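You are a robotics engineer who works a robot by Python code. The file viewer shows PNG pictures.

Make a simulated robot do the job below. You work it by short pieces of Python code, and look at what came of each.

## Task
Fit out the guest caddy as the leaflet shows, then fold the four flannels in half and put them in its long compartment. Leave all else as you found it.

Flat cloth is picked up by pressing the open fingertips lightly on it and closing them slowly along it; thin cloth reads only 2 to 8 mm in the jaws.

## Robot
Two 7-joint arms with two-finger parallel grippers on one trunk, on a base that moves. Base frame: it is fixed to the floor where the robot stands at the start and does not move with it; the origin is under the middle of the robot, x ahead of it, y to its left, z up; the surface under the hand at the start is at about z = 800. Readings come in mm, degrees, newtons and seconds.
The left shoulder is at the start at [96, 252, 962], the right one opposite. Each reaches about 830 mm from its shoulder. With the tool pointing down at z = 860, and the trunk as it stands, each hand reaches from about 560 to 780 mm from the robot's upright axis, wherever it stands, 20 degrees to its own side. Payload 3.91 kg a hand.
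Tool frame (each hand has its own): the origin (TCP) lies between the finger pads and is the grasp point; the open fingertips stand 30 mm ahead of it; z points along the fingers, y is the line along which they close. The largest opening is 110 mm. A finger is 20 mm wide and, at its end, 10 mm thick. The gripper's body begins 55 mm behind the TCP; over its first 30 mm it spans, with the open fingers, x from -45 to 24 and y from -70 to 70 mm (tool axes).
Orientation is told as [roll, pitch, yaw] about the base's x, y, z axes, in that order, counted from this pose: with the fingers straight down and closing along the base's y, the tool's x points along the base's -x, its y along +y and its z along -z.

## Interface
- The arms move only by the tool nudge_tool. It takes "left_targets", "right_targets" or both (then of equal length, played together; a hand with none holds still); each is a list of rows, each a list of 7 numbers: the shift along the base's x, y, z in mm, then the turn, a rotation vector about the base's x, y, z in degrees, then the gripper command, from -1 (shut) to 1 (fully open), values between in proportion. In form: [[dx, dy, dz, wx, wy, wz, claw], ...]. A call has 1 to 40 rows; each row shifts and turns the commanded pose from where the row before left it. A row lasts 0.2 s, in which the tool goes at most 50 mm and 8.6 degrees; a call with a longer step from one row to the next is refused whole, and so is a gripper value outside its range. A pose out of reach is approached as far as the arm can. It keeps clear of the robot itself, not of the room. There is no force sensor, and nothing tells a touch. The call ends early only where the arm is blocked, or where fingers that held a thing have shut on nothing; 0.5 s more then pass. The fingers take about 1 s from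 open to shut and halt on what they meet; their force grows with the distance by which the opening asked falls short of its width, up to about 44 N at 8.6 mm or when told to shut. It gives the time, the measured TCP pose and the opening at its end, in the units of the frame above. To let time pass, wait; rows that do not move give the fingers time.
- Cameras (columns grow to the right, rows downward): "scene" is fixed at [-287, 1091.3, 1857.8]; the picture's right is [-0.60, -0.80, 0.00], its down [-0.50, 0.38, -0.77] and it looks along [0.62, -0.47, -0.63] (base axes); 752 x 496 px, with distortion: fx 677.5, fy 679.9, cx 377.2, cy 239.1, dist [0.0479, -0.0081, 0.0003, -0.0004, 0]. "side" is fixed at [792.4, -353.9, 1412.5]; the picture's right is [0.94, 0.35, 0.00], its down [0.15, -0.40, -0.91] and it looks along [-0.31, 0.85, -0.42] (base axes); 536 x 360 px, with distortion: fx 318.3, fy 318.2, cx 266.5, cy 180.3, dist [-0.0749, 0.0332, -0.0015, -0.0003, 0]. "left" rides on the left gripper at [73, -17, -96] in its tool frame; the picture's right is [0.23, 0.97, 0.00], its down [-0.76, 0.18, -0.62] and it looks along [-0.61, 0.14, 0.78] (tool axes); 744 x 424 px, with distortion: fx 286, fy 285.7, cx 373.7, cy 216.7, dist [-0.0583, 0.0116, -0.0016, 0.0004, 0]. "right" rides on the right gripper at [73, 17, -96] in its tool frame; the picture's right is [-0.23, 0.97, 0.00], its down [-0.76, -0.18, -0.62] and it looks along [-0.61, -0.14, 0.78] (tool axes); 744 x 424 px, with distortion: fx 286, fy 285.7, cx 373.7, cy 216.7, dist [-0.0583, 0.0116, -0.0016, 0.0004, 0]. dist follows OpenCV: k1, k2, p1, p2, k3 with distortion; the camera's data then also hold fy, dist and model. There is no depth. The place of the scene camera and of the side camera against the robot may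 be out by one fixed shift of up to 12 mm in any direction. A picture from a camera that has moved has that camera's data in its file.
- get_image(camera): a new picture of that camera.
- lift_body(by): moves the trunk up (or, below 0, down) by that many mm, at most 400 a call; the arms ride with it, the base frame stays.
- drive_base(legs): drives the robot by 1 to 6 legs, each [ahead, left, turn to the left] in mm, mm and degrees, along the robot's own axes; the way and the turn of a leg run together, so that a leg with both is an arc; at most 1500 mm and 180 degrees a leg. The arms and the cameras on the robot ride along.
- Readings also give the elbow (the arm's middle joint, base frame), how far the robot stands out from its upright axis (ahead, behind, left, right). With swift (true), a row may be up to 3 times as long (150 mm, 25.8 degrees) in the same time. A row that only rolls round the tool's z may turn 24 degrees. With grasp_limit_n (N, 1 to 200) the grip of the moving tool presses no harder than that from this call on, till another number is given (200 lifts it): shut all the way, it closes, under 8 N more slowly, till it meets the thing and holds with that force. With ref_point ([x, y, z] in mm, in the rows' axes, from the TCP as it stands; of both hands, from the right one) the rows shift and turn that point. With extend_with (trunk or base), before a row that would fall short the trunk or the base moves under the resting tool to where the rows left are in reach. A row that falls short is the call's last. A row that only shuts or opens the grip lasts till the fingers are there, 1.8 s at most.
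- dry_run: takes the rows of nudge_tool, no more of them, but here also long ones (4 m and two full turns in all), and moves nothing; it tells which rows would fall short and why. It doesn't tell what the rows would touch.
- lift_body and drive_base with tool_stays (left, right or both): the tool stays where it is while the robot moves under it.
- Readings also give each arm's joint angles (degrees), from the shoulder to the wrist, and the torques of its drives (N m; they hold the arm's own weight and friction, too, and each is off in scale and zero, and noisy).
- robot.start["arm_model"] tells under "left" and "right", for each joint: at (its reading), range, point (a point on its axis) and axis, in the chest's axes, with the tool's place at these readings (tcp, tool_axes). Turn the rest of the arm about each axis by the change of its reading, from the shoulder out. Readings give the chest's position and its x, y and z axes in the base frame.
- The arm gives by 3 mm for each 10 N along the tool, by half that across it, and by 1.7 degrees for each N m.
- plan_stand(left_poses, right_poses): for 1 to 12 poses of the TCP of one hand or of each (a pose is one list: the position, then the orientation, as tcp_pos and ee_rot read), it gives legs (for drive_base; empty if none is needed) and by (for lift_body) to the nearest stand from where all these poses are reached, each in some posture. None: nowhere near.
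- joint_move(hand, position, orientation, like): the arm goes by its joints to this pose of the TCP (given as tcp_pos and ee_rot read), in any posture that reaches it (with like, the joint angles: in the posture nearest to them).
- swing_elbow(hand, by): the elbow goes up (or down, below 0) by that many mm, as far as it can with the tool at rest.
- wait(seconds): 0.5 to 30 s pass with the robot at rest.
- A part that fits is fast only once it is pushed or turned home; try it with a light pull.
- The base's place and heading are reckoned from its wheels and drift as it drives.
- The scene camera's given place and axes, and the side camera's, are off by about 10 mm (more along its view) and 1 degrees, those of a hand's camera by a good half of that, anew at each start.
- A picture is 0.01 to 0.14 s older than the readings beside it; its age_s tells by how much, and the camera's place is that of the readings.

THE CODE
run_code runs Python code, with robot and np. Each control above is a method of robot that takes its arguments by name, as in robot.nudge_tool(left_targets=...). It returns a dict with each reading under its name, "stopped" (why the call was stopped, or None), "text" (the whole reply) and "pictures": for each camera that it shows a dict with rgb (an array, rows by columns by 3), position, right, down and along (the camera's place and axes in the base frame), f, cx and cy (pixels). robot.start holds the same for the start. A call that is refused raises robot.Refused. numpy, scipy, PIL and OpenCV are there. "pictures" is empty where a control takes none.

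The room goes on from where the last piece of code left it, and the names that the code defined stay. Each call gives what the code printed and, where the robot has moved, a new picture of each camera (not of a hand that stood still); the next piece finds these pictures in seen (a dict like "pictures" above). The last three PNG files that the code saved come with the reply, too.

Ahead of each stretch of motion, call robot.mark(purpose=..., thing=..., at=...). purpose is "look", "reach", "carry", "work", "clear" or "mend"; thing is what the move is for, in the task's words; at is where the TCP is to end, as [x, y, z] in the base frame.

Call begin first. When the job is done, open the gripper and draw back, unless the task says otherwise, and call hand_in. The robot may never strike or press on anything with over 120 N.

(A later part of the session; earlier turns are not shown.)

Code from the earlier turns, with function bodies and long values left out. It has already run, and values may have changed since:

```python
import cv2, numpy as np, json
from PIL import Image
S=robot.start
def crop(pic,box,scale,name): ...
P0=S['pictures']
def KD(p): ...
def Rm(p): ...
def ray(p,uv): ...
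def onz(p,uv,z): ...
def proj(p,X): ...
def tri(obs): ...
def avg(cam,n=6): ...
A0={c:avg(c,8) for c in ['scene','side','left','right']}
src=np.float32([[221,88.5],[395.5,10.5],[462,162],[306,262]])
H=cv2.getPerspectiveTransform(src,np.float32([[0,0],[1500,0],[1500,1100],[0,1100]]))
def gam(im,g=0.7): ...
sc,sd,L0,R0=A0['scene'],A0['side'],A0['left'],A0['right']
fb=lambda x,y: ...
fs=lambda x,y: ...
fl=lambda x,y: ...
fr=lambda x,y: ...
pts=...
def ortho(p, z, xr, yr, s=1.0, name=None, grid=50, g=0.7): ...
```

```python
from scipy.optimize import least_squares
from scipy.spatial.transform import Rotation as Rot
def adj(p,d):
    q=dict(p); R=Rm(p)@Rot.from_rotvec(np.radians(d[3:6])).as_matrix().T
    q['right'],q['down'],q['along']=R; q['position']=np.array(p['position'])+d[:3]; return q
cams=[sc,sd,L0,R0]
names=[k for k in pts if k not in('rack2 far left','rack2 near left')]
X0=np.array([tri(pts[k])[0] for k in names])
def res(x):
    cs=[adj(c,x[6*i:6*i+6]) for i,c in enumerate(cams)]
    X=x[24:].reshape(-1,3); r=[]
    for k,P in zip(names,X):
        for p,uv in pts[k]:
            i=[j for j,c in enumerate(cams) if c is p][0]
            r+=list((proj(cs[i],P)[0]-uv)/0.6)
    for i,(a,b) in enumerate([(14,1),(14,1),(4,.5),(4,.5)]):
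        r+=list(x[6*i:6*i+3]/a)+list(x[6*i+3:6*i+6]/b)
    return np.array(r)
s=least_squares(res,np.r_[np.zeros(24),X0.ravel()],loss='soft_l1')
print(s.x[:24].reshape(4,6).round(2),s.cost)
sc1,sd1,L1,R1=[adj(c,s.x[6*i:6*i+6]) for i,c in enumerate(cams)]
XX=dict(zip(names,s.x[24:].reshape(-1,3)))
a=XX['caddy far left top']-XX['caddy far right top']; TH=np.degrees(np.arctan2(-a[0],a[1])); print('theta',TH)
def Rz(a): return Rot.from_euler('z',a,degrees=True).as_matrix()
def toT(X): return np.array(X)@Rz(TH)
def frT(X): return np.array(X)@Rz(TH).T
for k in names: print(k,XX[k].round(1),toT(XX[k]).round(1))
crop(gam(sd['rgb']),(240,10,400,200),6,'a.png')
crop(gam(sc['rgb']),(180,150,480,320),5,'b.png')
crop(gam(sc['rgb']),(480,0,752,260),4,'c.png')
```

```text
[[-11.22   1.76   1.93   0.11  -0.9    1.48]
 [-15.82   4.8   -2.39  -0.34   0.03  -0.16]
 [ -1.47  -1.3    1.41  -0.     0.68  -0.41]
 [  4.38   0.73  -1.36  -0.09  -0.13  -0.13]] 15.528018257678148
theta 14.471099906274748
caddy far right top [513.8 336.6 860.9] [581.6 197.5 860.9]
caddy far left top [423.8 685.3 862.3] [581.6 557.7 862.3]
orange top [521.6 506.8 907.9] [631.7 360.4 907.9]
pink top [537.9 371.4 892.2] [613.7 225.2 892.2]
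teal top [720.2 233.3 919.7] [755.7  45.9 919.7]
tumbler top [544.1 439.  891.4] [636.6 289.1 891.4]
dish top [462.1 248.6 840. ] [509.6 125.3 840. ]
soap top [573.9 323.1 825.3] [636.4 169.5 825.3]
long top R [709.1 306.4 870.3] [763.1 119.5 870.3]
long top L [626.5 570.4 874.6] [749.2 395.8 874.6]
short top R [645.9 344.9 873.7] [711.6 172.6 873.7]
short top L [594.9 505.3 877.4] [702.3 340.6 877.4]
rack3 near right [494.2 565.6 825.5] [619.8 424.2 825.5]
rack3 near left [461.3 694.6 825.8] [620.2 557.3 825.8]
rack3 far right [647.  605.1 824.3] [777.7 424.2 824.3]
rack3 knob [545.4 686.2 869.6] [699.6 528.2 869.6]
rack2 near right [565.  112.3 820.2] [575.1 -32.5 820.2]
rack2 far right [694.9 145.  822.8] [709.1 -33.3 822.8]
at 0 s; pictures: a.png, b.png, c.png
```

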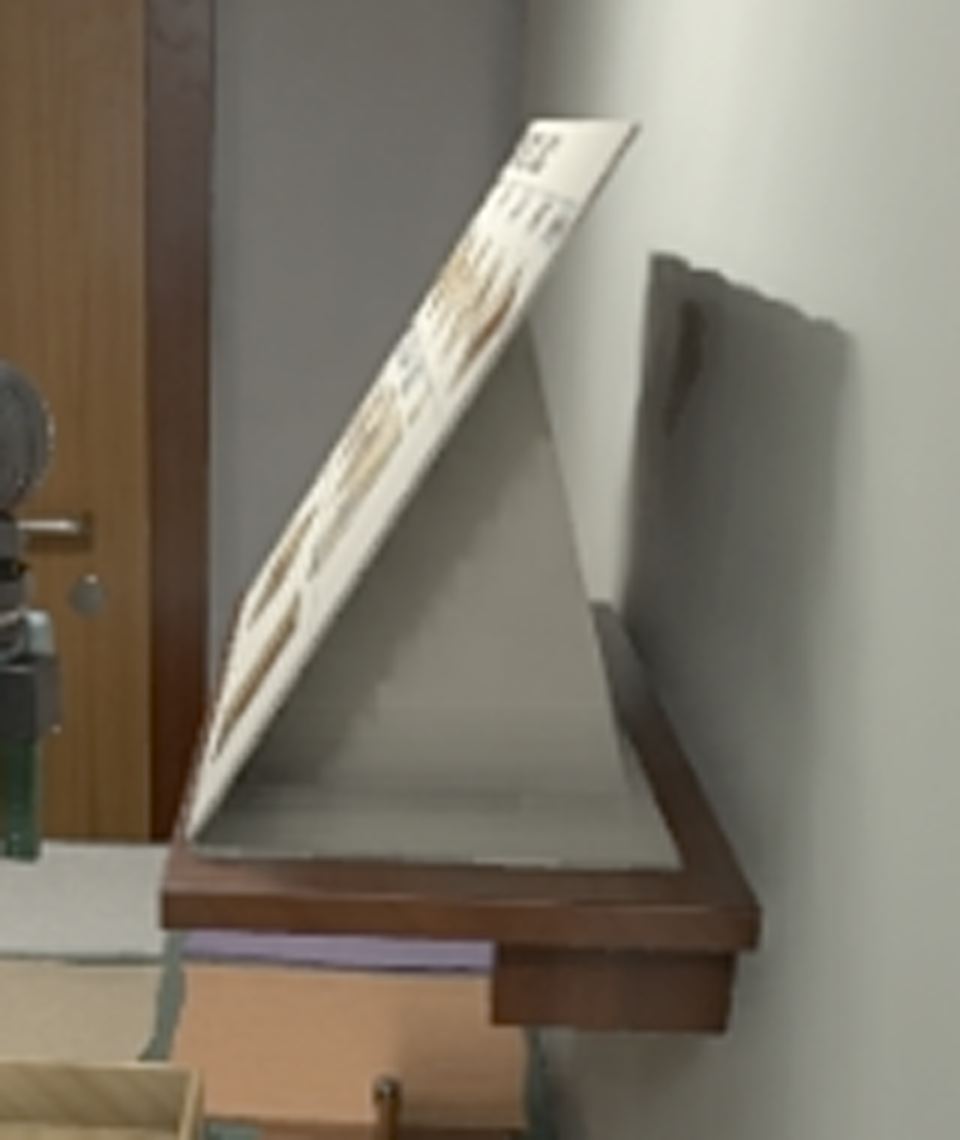

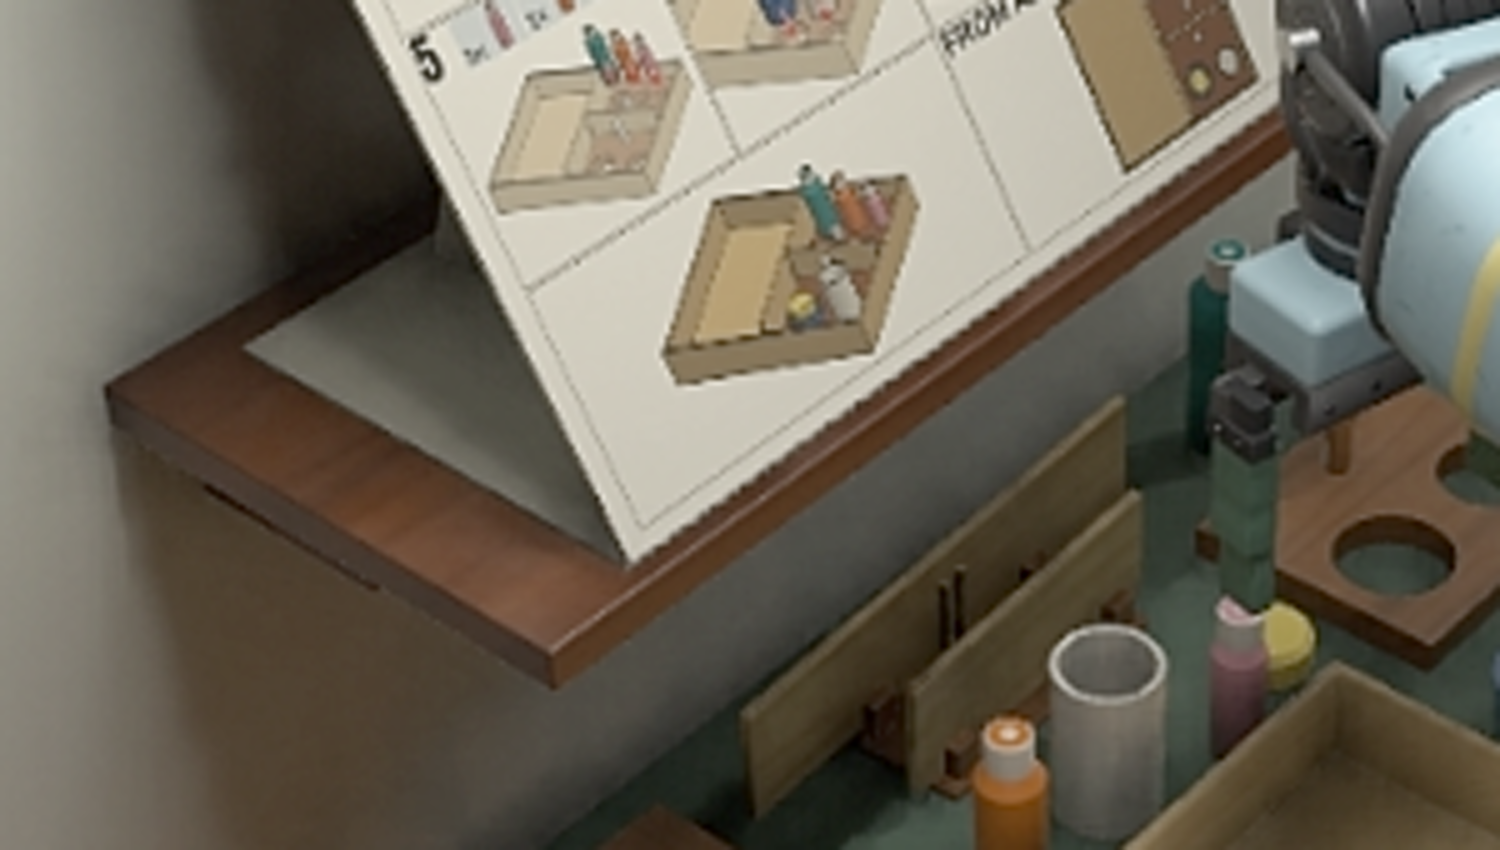

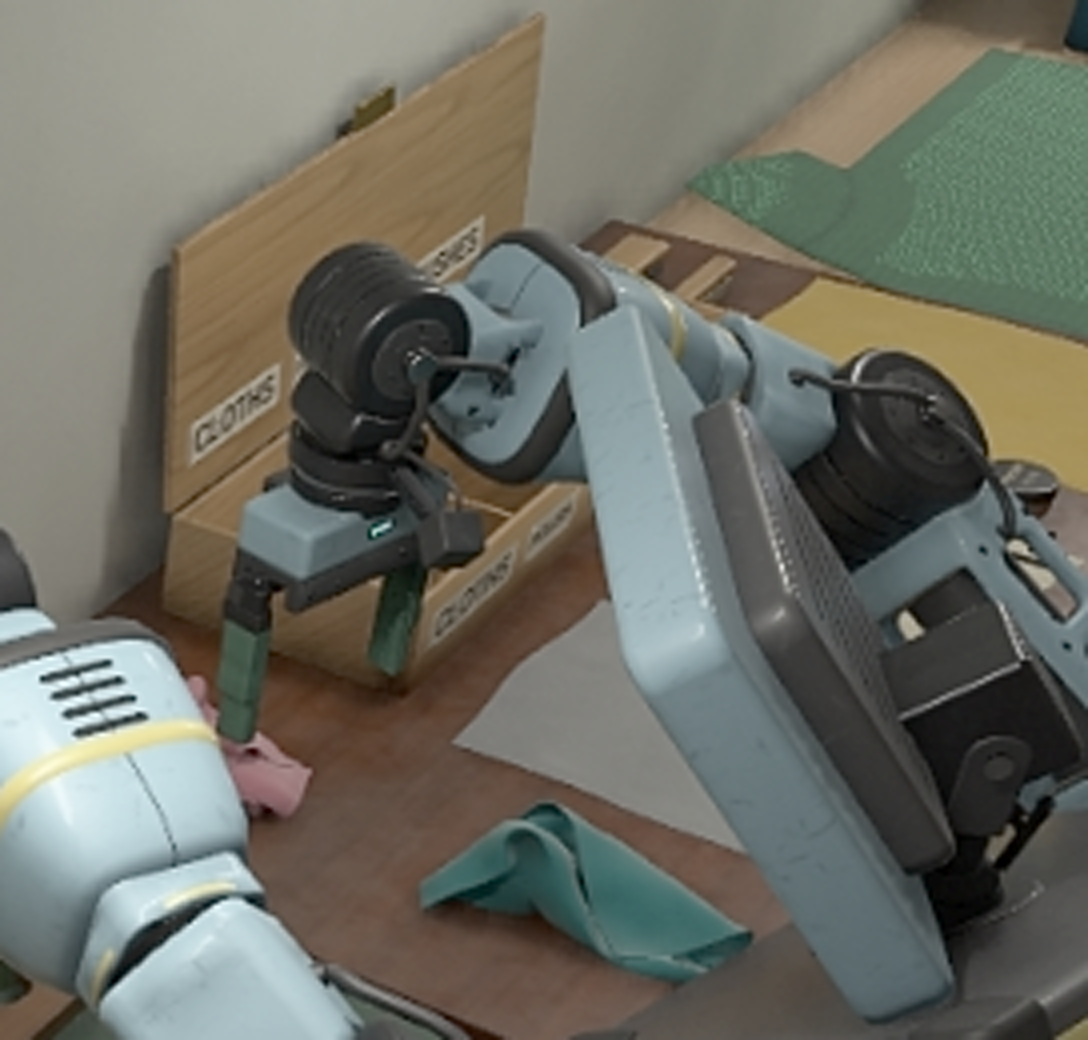

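```python
fa=lambda x,y:(240+(x+.5)/6-.5,10+(y+.5)/6-.5)
fb2=lambda x,y:(180+(x+.5)/5-.5,150+(y+.5)/5-.5)
def T3(obs):
    X,e=tri(obs); return toT(X).round(0),e
print('leaflet top L',T3([(sc1,(221,88.5)),(sd1,fa(533,121))]))
print('leaflet top R',T3([(sc1,(395.5,10.5)),(sd1,fa(638,121))]))
print('leaflet bot L',T3([(sc1,fb2(628,565)),(sd1,fa(248,592))]))
print('shelf back L',T3([(sc1,fb2(106,388)),(sd1,fa(607,603))]))
print('shelf front L',T3([(sc1,fb2(552,652)),(sd1,fa(238,603))]))
for z in (1080,1100,1120):
    print(z,toT(onz(sc1,[fb2(106,388),fb2(552,652),fb2(1270,128)],z)).round(0).tolist(),toT(onz(sd1,[fa(163,888),fa(760,905)],z)).round(0).tolist())
# table edges
print(toT(onz(sc1,[fb(920,1180),fb(1355,595)],805)).round(0))
print(toT(onz(sd1,[fs(990,1000),fs(850,260),(97,355)],805)).round(0))
print(toT(onz(L1,[(560,253),(660,249),(70,258)],805)).round(0))
def orthoT(p,z,ur,vr,s=1.0,name=None,grid=50,g=0.7):
    q=dict(p)
    for k in ('position','right','down','along'): q[k]=toT(p[k])
    return ortho(q,z,ur,vr,s,name,grid,g)
orthoT(sc1,805,(200,900),(-200,1200),1.1,'a.png',100)
orthoT(sd1,805,(200,900),(-200,1200),1.1,'b.png',100)
orthoT(L1,805,(200,900),(-200,1200),1.1,'c.png',100)
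print(toT(S['left_tcp_pos']),toT(S['right_tcp_pos']))
print(S['text'])
```

```text
leaflet top L (array([ 751.,  580., 1414.]), [1.5, 1.5])
leaflet top R (array([ 753.,  170., 1412.]), [2.4, 2.4])
leaflet bot L (array([ 604.,  583., 1161.]), [1.0, 1.0])
shelf back L (array([ 817.,  621., 1151.]), [0.6, 0.6])
shelf front L (array([ 599.,  619., 1148.]), [2.7, 2.7])
1080 [[900.0, 570.0, 1080.0], [662.0, 568.0, 1080.0], [663.0, 150.0, 1080.0]] [[581.0, 312.0, 1080.0], [861.0, 317.0, 1080.0]]
1100 [[876.0, 585.0, 1100.0], [645.0, 583.0, 1100.0], [646.0, 175.0, 1100.0]] [[586.0, 261.0, 1100.0], [849.0, 265.0, 1100.0]]
1120 [[853.0, 599.0, 1120.0], [627.0, 597.0, 1120.0], [628.0, 200.0, 1120.0]] [[591.0, 210.0, 1120.0], [838.0, 214.0, 1120.0]]
[[266. 544. 805.]
 [273. 127. 805.]]
[[ 815.  -51.  805.]
 [ 808.  654.  805.]
 [ 269. -145.  805.]]
[[ 807.  670.  805.]
 [ 803.  869.  805.]
 [ 809. -305.  805.]]
[ 496.66836256  324.58456161 1087.8       ] [ 490.30020049  -76.65385444 1069.6       ]
clock: 0.0
left_tcp_pos: [399.8, 438.4, 1087.8]
left_ee_rot: [-0.4, 0.1, 0.4]
left_width: 110.0
left_joint angles: [42.8, 134.6, 12.4, 95.1, 137.2, -100.1, 13.0]
left_joint torques: [6.38, 9.66, 5.76, -4.39, 0.05, -0.02, -0.16]
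left_elbow: [104.0, 485.0, 1202.0]
right_tcp_pos: [493.9, 48.3, 1069.6]
right_ee_rot: [0.1, 0.2, 0.3]
right_width: 110.0
right_joint angles: [162.0, -1.7, -85.8, 61.5, -59.9, 107.8, -110.9]
right_joint torques: [15.66, 4.63, 3.42, -3.39, 0.05, -0.04, 0.01]
right_elbow: [369.0, -211.9, 1151.2]
trunk travel left (down, up): [-221.0, 293.0]
robot x, y, heading: [-0.9, -0.8, -0.1]
stands out: [540.0, 320.0, 560.0, 310.0]
chest position: [80.2, -0.0, 974.6]
chest axes: [[0.7904, 0.0, -0.6126], [0.0, 1.0, 0.0], [0.6126, 0.0, 0.7904]]
at 0 s; pictures: a.png, b.png, c.png
```

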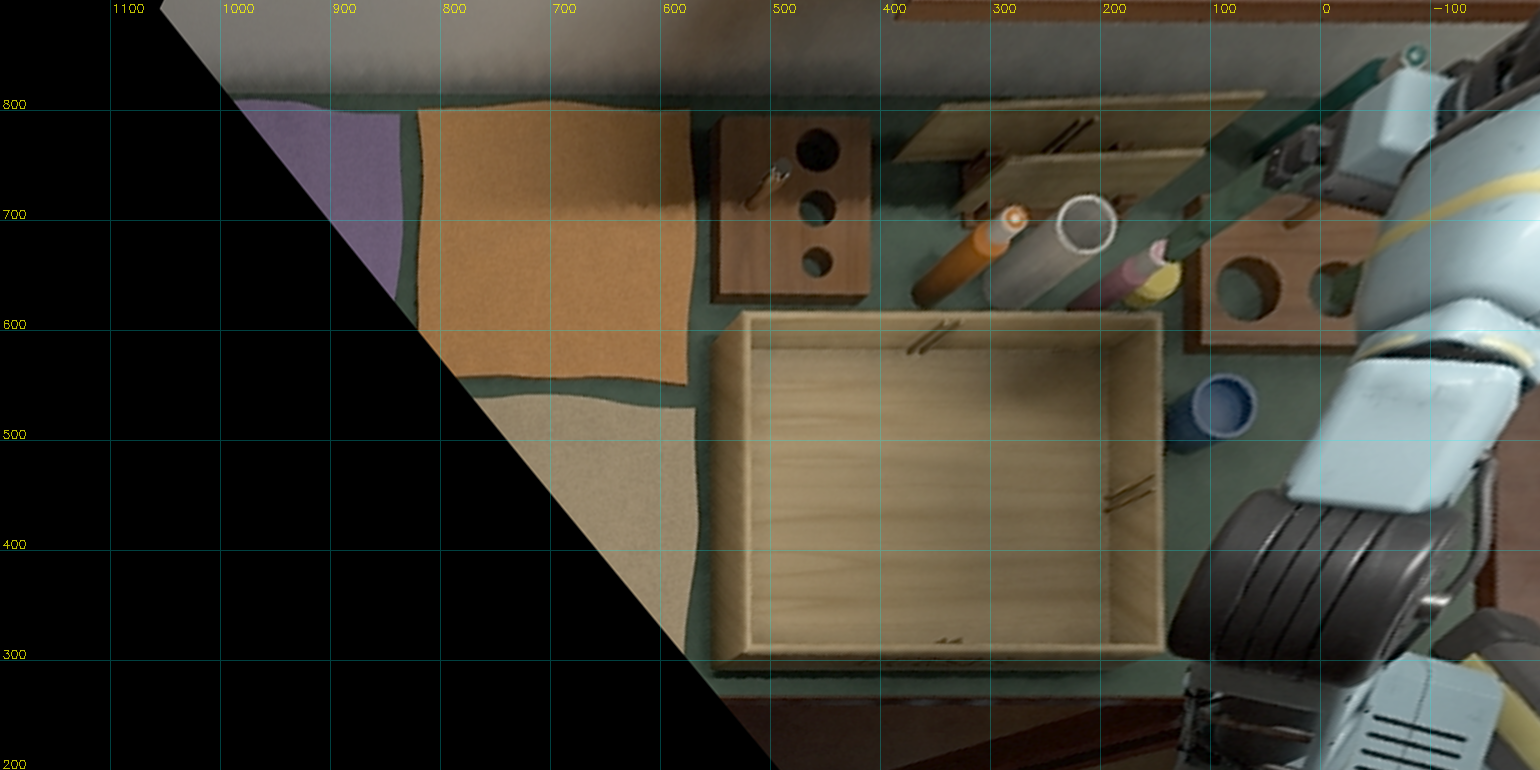

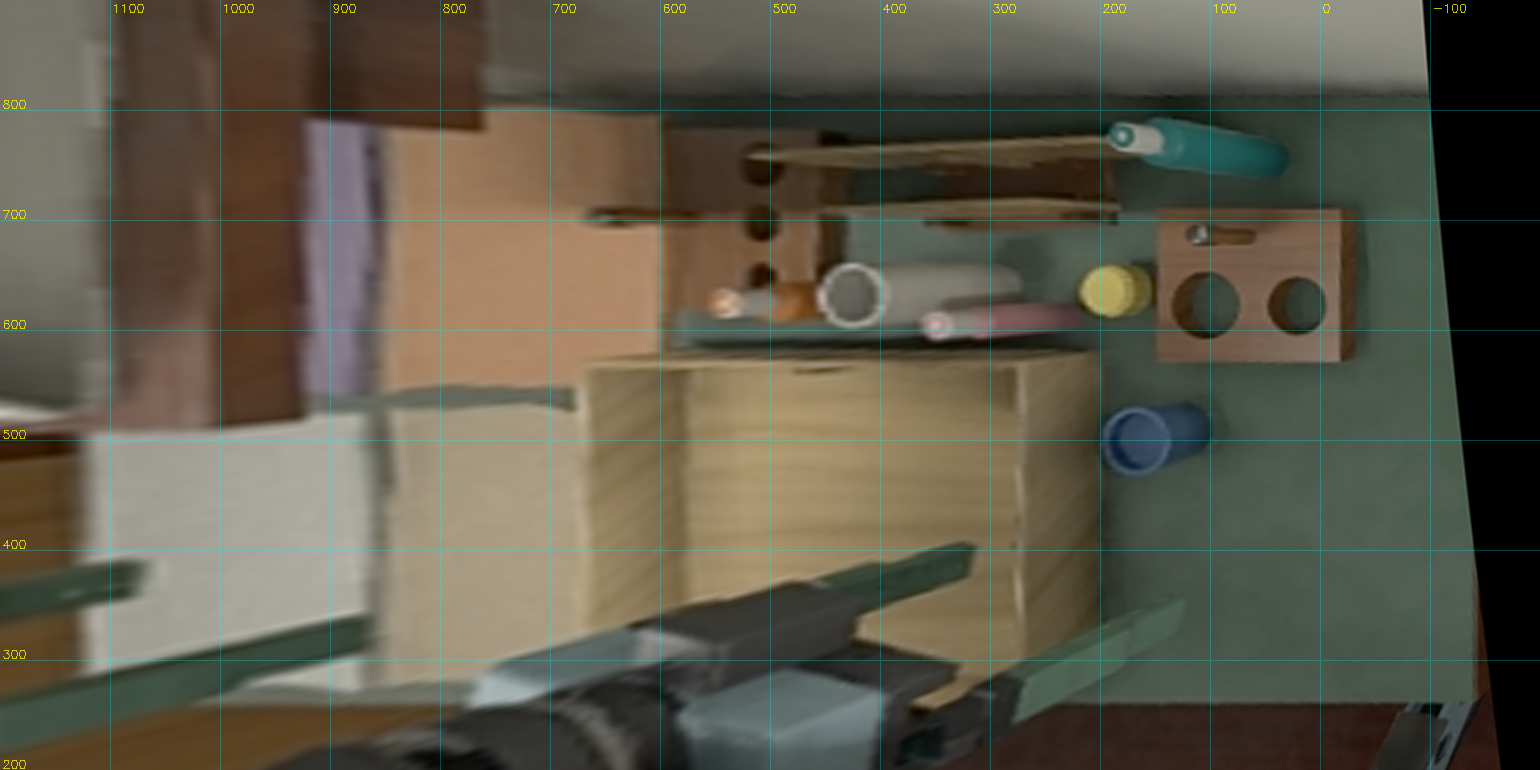

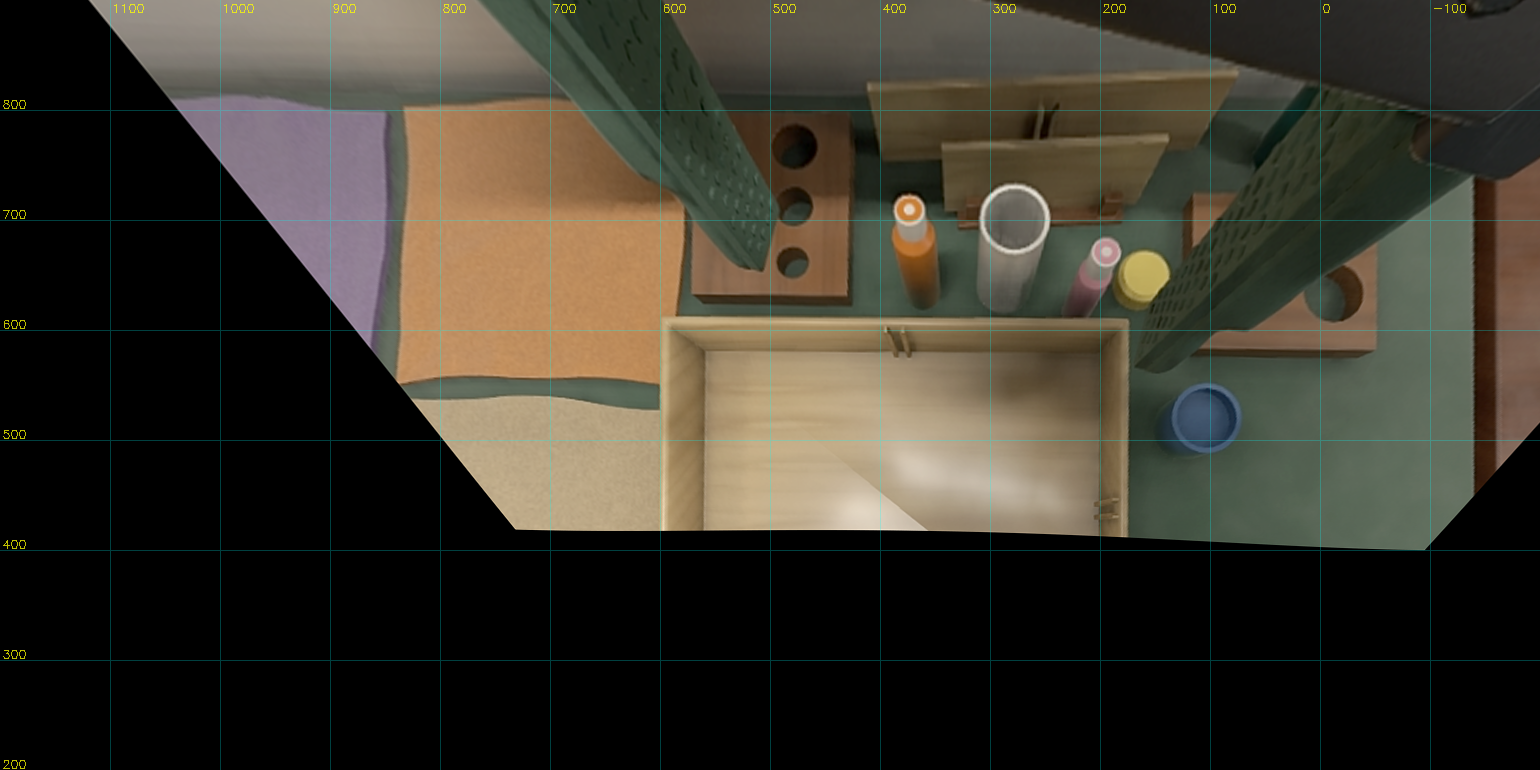

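```python
AM=S['arm_model']
def fk_chest(h,q):
    m=AM[h]; R=np.eye(3); t=np.zeros(3); P=[];Ax=[]
    for i in range(7):
        p=np.array(m['point'][i]); a=np.array(m['axis'][i]); a=a/np.linalg.norm(a)
        P.append(R@p+t); Ax.append(R@a)
        Ri=Rot.from_rotvec(a*np.radians(q[i]-m['at'][i])).as_matrix()
        t=R@(p-Ri@p)+t; R=R@Ri
    return np.array(P),np.array(Ax),R@np.array(m['tcp'])+t,R@np.array(m['tool_axes']).T
def chest(st): return np.array(st['chest position'],float),np.array(st['chest axes'],float).T
def fk(h,q,ch):
    P,Ax,t,R=fk_chest(h,q); o,C=ch
    return P@C.T+o,Ax@C.T,C@t+o,C@R
for h in('left','right'):
    P,Ax,t,R=fk(h,S[h+'_joint angles'],chest(S)); print(P.round(0),t.round(1),R.round(3))
    P,Ax,t,R=fk_chest(h,np.zeros(7)); print('zero',P.round(0).tolist(),Ax.round(2).tolist(),t.round(0),R.round(2).tolist())
def circ(c,n,r,k=40):
    n=np.array(n)/np.linalg.norm(n); a=np.cross(n,[.3,.5,.8]); a/=np.linalg.norm(a); b=np.cross(n,a)
    t=np.linspace(0,2*np.pi,k); return c+r*(np.outer(np.cos(t),a)+np.outer(np.sin(t),b))
def overlay(p,box,scale,lines,name,g=0.7,dots=()):
    x0,y0,x1,y1=box
    c=cv2.resize(gam(p['rgb'],g)[y0:y1,x0:x1],None,fx=scale,fy=scale,interpolation=cv2.INTER_CUBIC).copy()
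    for i,Ln in enumerate(lines):
        col=(255,0,0)
        if isinstance(Ln,tuple): Ln,col=Ln
        uv=(proj(p,Ln)-[x0,y0]+.5)*scale-.5
        if (np.abs(uv)>2e4).any(): continue
        cv2.polylines(c,[np.round(uv*16).astype(np.int32)],False,col,1,cv2.LINE_AA,4)
    for d in dots:
        uv=(proj(p,d)[0]-[x0,y0]+.5)*scale-.5; cv2.circle(c,tuple(int(round(v)) for v in uv),3,(255,0,255),1)
    Image.fromarray(c).save(name)
def boxl(R,t,lo,hi):
    c=np.array([[x,y,z] for x in(lo[0],hi[0]) for y in(lo[1],hi[1]) for z in(lo[2],hi[2])],float)@np.array(R).T+t
    return [np.linspace(c[a],c[b],8) for a,b in[(0,1),(2,3),(4,5),(6,7),(0,2),(1,3),(4,6),(5,7),(0,4),(1,5),(2,6),(3,7)]]
lines=[]
for h in('left','right'):
    P,Ax,t,R=fk(h,S[h+'_joint angles'],chest(S))
    lines.append((np.r_[P,[t]],(255,255,0)))
    for sg in(-1,1): lines.append(circ(P[5]+sg*38*Ax[5],Ax[5],38))
    for d,r in((80,65),(130,60),(180,45)): lines.append((circ(P[5]+d*Ax[4]*np.sign(Ax[4]@(P[4]-P[5])),Ax[4],r),(0,255,0)))
    lines+=[(l,(0,255,255)) for l in boxl(R,t,(-45,-50,-110),(24,50,-55))]
    for sg in(-1,1): lines+=[(l,(255,0,255)) for l in boxl(R,t,(-10,sg*55,-55),(10,sg*65,30))]
overlay(sd1,(0,50,280,290),5,lines,'a.png')
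overlay(sc1,(400,100,660,360),5,lines,'b.png')
overlay(sc1,(510,30,752,220),5,lines,'c.png')
```

```text
[[  96.  182.  962.]
 [  96.  252.  962.]
 [  90.  323. 1032.]
 [ 104.  484. 1202.]
 [ 200.  484. 1241.]
 [ 400.  440. 1277.]
 [ 400.  439. 1222.]] [ 399.9  438.5 1087.5] [[-1.    -0.007 -0.002]
 [-0.007  1.    -0.006]
 [ 0.002 -0.006 -1.   ]]
zero [[20.0, 182.0, 0.0], [20.0, 252.0, 0.0], [20.0, 252.0, -100.0], [50.0, 252.0, -333.0], [20.0, 252.0, -431.0], [20.0, 252.0, -640.0], [20.0, 252.0, -695.0]] [[0.0, -1.0, 0.0], [1.0, 0.0, -0.0], [0.0, -0.0, 1.0], [-0.0, -1.0, -0.0], [0.0, -0.0, 1.0], [-0.0, -1.0, -0.0], [-0.0, -0.0, 1.0]] [  20.  252. -830.] [[-1.0, 0.0, 0.0], [0.0, 1.0, 0.0], [0.0, 0.0, -1.0]]
[[  96. -182.  962.]
 [  96. -252.  962.]
 [ 179. -249. 1018.]
 [ 369. -212. 1151.]
 [ 425. -138. 1195.]
 [ 495.   48. 1259.]
 [ 495.   48. 1204.]] [ 494.4   48.4 1069.1] [[-1.    -0.005 -0.004]
 [-0.005  1.     0.003]
 [ 0.004  0.003 -1.   ]]
zero [[20.0, -182.0, 0.0], [20.0, -252.0, 0.0], [20.0, -252.0, -100.0], [50.0, -252.0, -333.0], [20.0, -252.0, -431.0], [20.0, -252.0, -640.0], [20.0, -252.0, -695.0]] [[0.0, -1.0, 0.0], [-1.0, 0.0, 0.0], [-0.0, 0.0, -1.0], [0.0, -1.0, -0.0], [0.0, 0.0, -1.0], [0.0, -1.0, -0.0], [0.0, 0.0, -1.0]] [  20. -252. -830.] [[-1.0, -0.0, 0.0], [-0.0, 1.0, 0.0], [-0.0, 0.0, -1.0]]
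at 0 s; pictures: a.png, b.png, c.png
```

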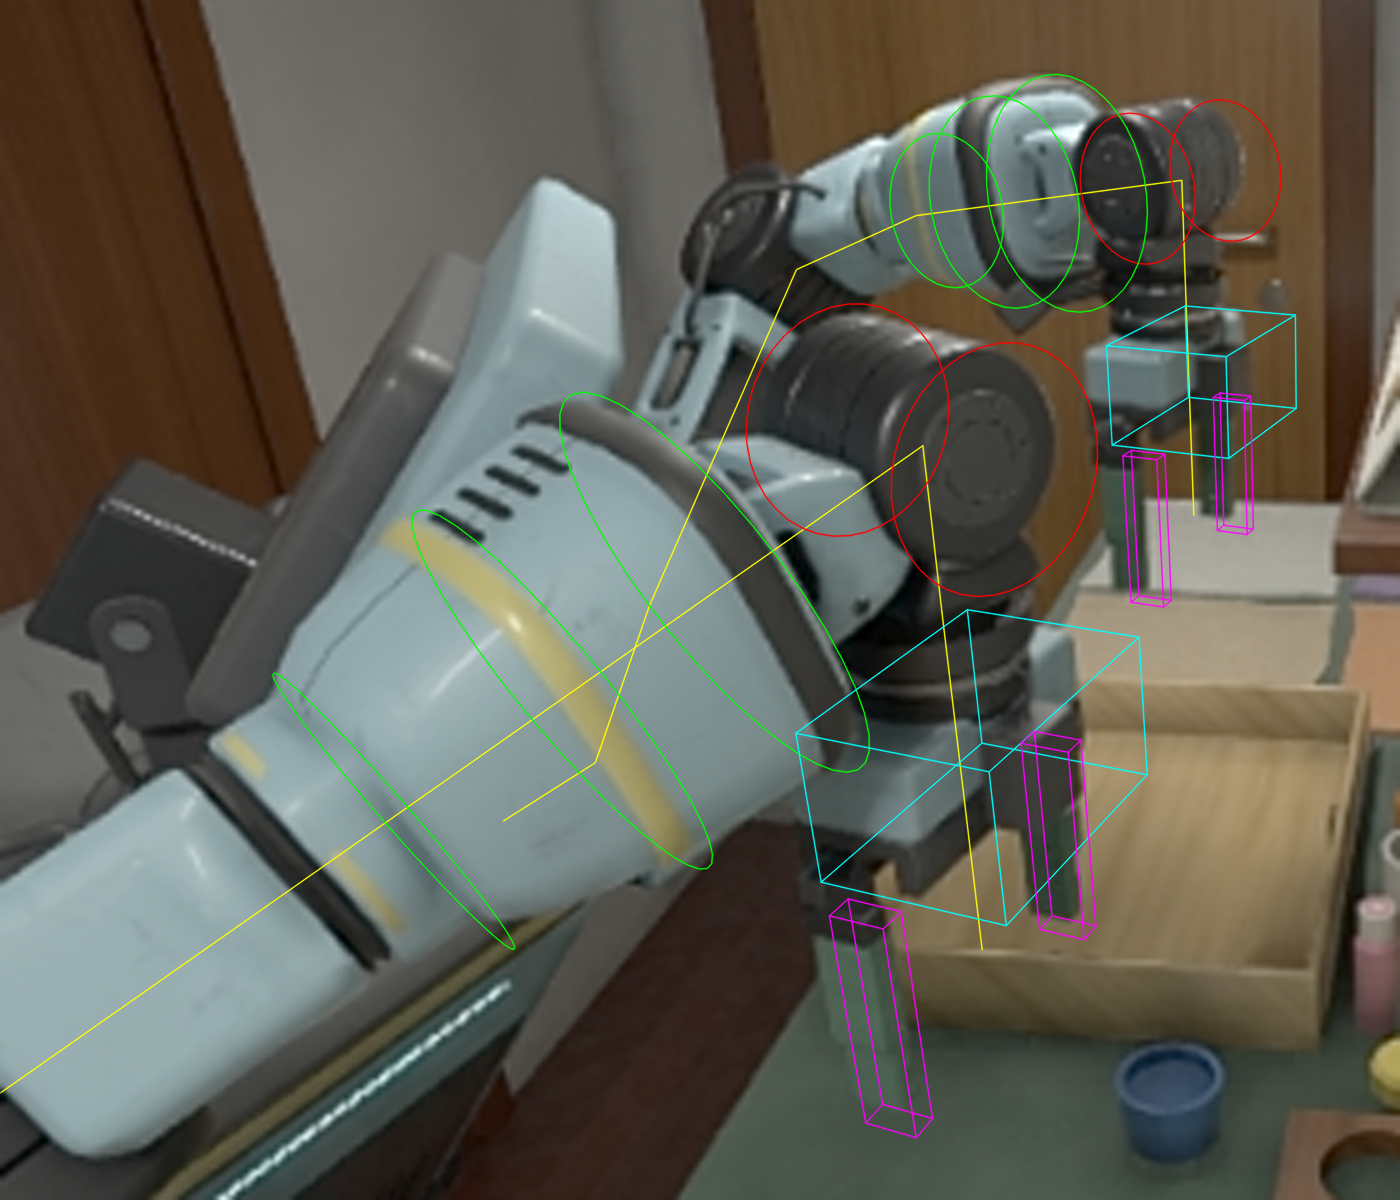

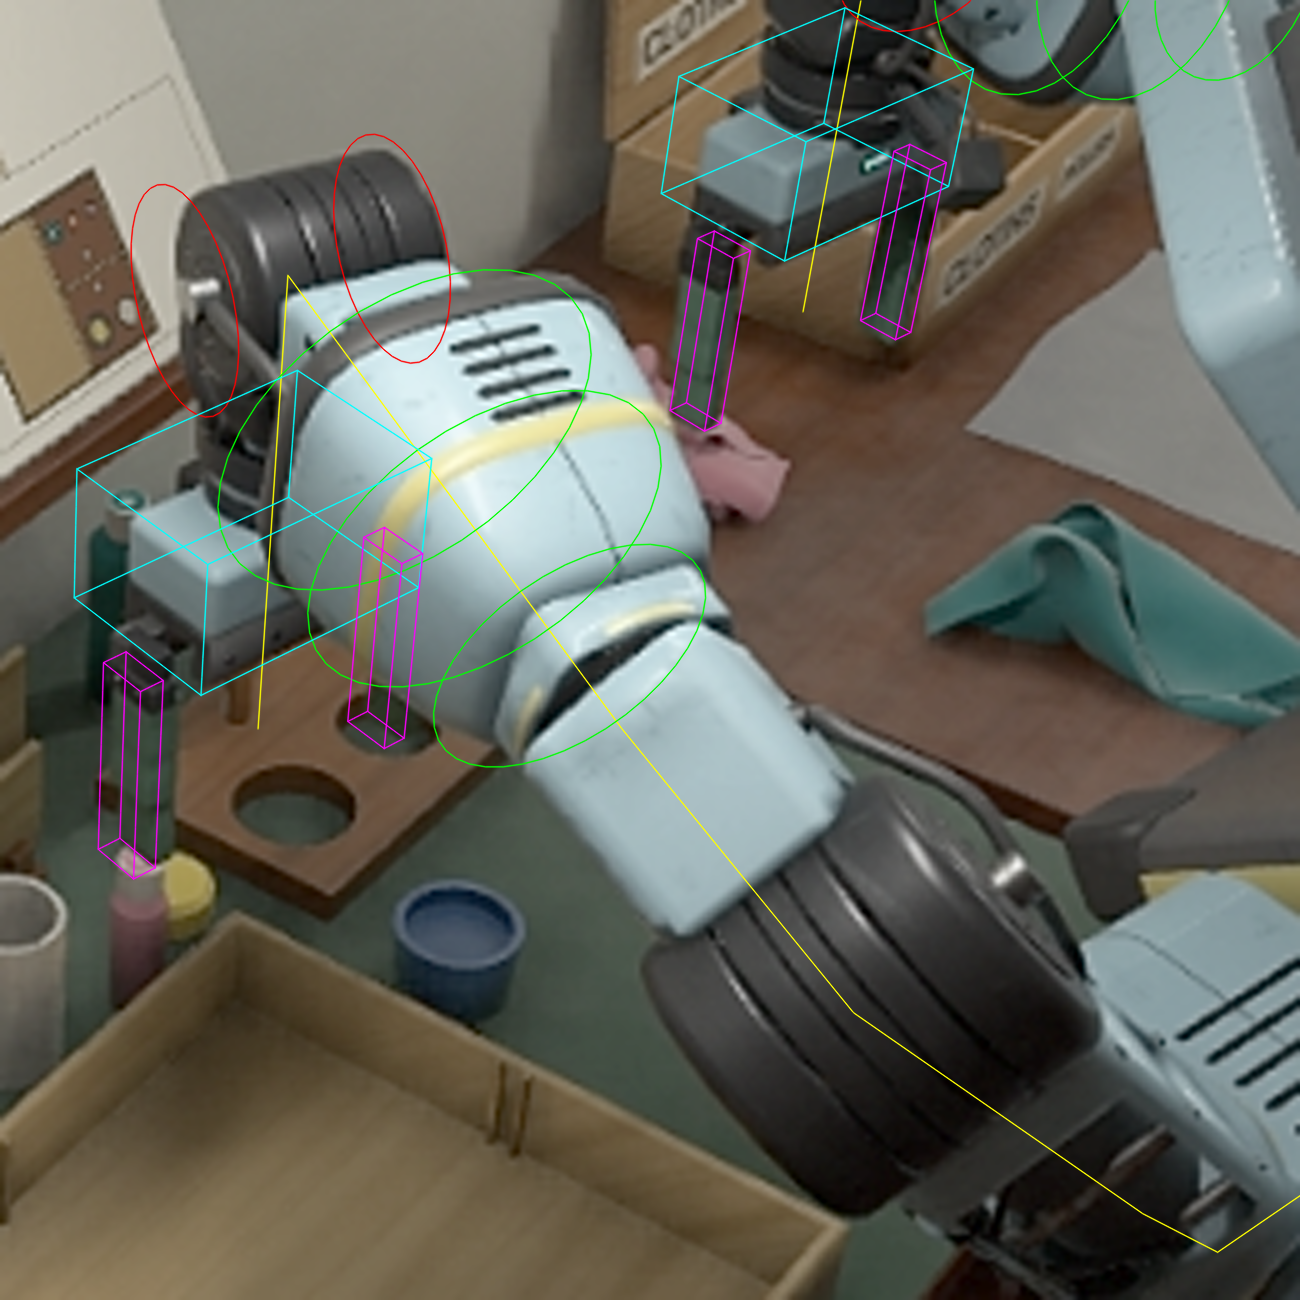

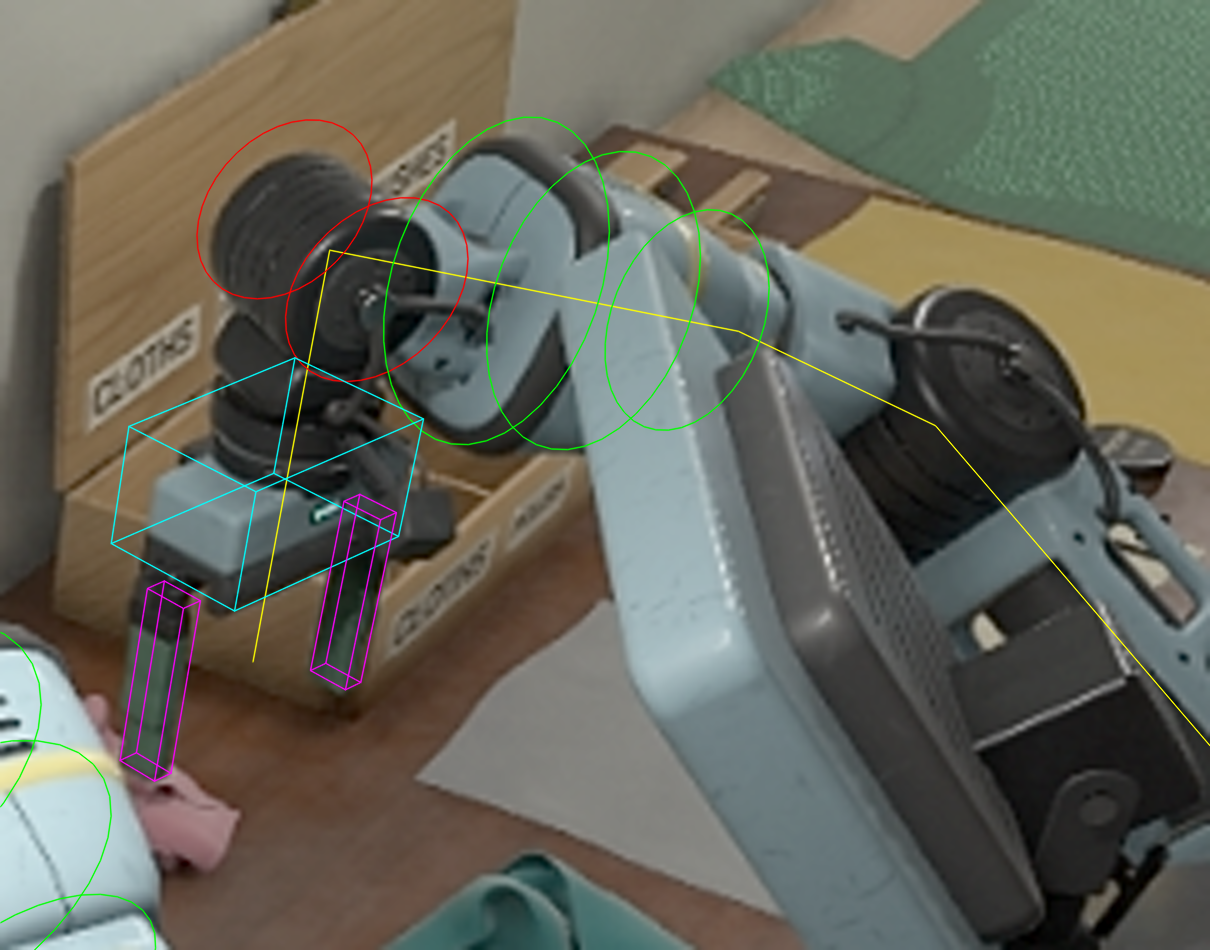

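```python
def on_u(p,uv,u,ax=0):
    d=toT(ray(p,uv)); o=toT(p['position']); return o+d*((u-o[ax])/d[:,ax])[:,None]
print(on_u(sc1,[(598,360),(566,470)],300).round(0), toT(onz(sc1,[(566,477)],0)).round(0))
crop(gam(sc['rgb'],0.45),(460,300,752,496),4,'a.png')
crop(gam(sd['rgb'],0.45),(0,160,260,360),4,'b.png')
# bracket
for v in(135,150,170): print('bracket',on_u(sd1,[fa(495,1025),fa(728,1030),fa(163,928),fa(163,888)],v,1).round(0).tolist())
print(toT(onz(sd1,[fa(163,888),fa(760,905)],1150)).round(0))
R0m=np.diag([-1.,1,-1])
def Rx(a): return Rot.from_euler('x',a,degrees=True).as_matrix()
def Ry(a): return Rot.from_euler('y',a,degrees=True).as_matrix()
def ori(yaw=0,pitch=0): return Rz(yaw)@Ry(-pitch)@R0m   # table frame
# analytic model at zero pose
ZP={h:fk_chest(h,np.zeros(7)) for h in('left','right')}
LIM=np.array(AM['left']['range'])
def rod(a,t):
    K=np.array([[0,-a[2],a[1]],[a[2],0,-a[0]],[-a[1],a[0],0]]); return np.eye(3)+np.sin(t)*K+(1-np.cos(t))*K@K
ZA={h:np.round(ZP[h][1]) for h in ZP}; ZQ={h:np.round(ZP[h][0]) for h in ZP}
def fkq(h,q,ch):
    o,C=ch; R=C.copy(); t=o.copy(); P=np.zeros((7,3)); A=np.zeros((7,3))
    for i in range(7):
        p=ZQ[h][i]; a=ZA[h][i]; P[i]=R@p+t; A[i]=R@a
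        Ri=rod(a,np.radians(q[i])); t=R@(p-Ri@p)+t; R=R@Ri
    return P,A,R@np.round(ZP[h][2])+t,R@R0m
def jac(P,A,t): return np.r_[np.cross(A,t-P).T/300.,A.T]
def ik(h,q,ch,t1,R1,it=40,w=None,null=None):
    q=np.array(q,float)
    for k in range(it):
        P,A,t,R=fkq(h,q,ch); e=np.r_[(t1-t)/300.,Rot.from_matrix(R1@R.T).as_rotvec()]
        if np.linalg.norm(e)<2e-4 and (null is None or k>3): break
        J=jac(P,A,t); n=np.linalg.norm(e); e=e*min(1,0.4/max(n,1e-9))
        act=np.ones(7)
        for _ in range(3):
            Jw=J*act; dq=np.degrees(Jw.T@np.linalg.solve(Jw@Jw.T+1e-4*np.eye(6),e))
            bad=((q+dq<LIM[:,0])|(q+dq>LIM[:,1]))&(act>0)
            if not bad.any(): break
            act[bad]=0
        q=np.clip(q+dq,LIM[:,0],LIM[:,1])
    P,A,t,R=fkq(h,q,ch)
    return q,np.linalg.norm(t1-t)+300*np.linalg.norm(Rot.from_matrix(R1@R.T).as_rotvec())
def chest_at(u,v,hd=0,c0=chest(S)):
    return Rz(hd)@c0[0]+[u,v,0],Rz(hd)@c0[1]
def family(h,ch,t,R,n=40,seed=0):
    rg=np.random.default_rng(seed); out=[]
    for i in range(n):
        q,e=ik(h,rg.uniform(LIM[:,0],LIM[:,1]),ch,np.array(t,float),R,60)
        if e<1: out.append((q,fkq(h,q,ch)[0][3]))
    return sorted(out,key=lambda a:a[1][2])
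ch=chest_at(74,268)
for nm,h,t,R in[('long pick','left',(754,300,858),ori(-87,25)),('long place','left',(393,372,858),ori(0,25)),('long place far','left',(480,372,858),ori(0,25))]:
    print(nm)
    for q,e in family(h,ch,t,R)[::2]: print('  ',q.round(0),e.round(0))
```

```text
[[300. -70. 578.]
 [300. -55. 128.]] [[ 312. -121.    0.]]
bracket [[726.0, 135.0, 1098.0], [814.0, 135.0, 1100.0], [599.0, 135.0, 1133.0], [599.0, 135.0, 1149.0]]
bracket [[727.0, 150.0, 1091.0], [817.0, 150.0, 1093.0], [597.0, 150.0, 1127.0], [597.0, 150.0, 1143.0]]
bracket [[729.0, 170.0, 1081.0], [822.0, 170.0, 1083.0], [595.0, 170.0, 1118.0], [595.0, 170.0, 1136.0]]
[[ 599.  133. 1150.]
 [ 820.  137. 1150.]]
long pick
   [ 109.   -9.  -13.   53. -143.  112.  124.] [490. 463. 885.]
   [119.   7. -54.  53.  79. -95. -45.] [503. 536. 931.]
   [130.  11. -81.  53. 104. -82. -46.] [502. 557. 982.]
   [ 146.    9. -118.   53.  141.  -67.  -55.] [ 490.  545. 1056.]
long place
long place far
   [ 122.   29.  -69.  139.   75. -113.  102.] [474. 658. 941.]
   [ 133.   32.  -79.  139. -101.  103.  -76.] [467. 671. 993.]
   [139.  33. -85. 139.  80. -97. 105.] [ 460.  674. 1023.]
   [ 160.   31. -105.  139.   86.  -78.  108.] [ 428.  667. 1117.]
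at 0 s; pictures: a.png, b.png
```

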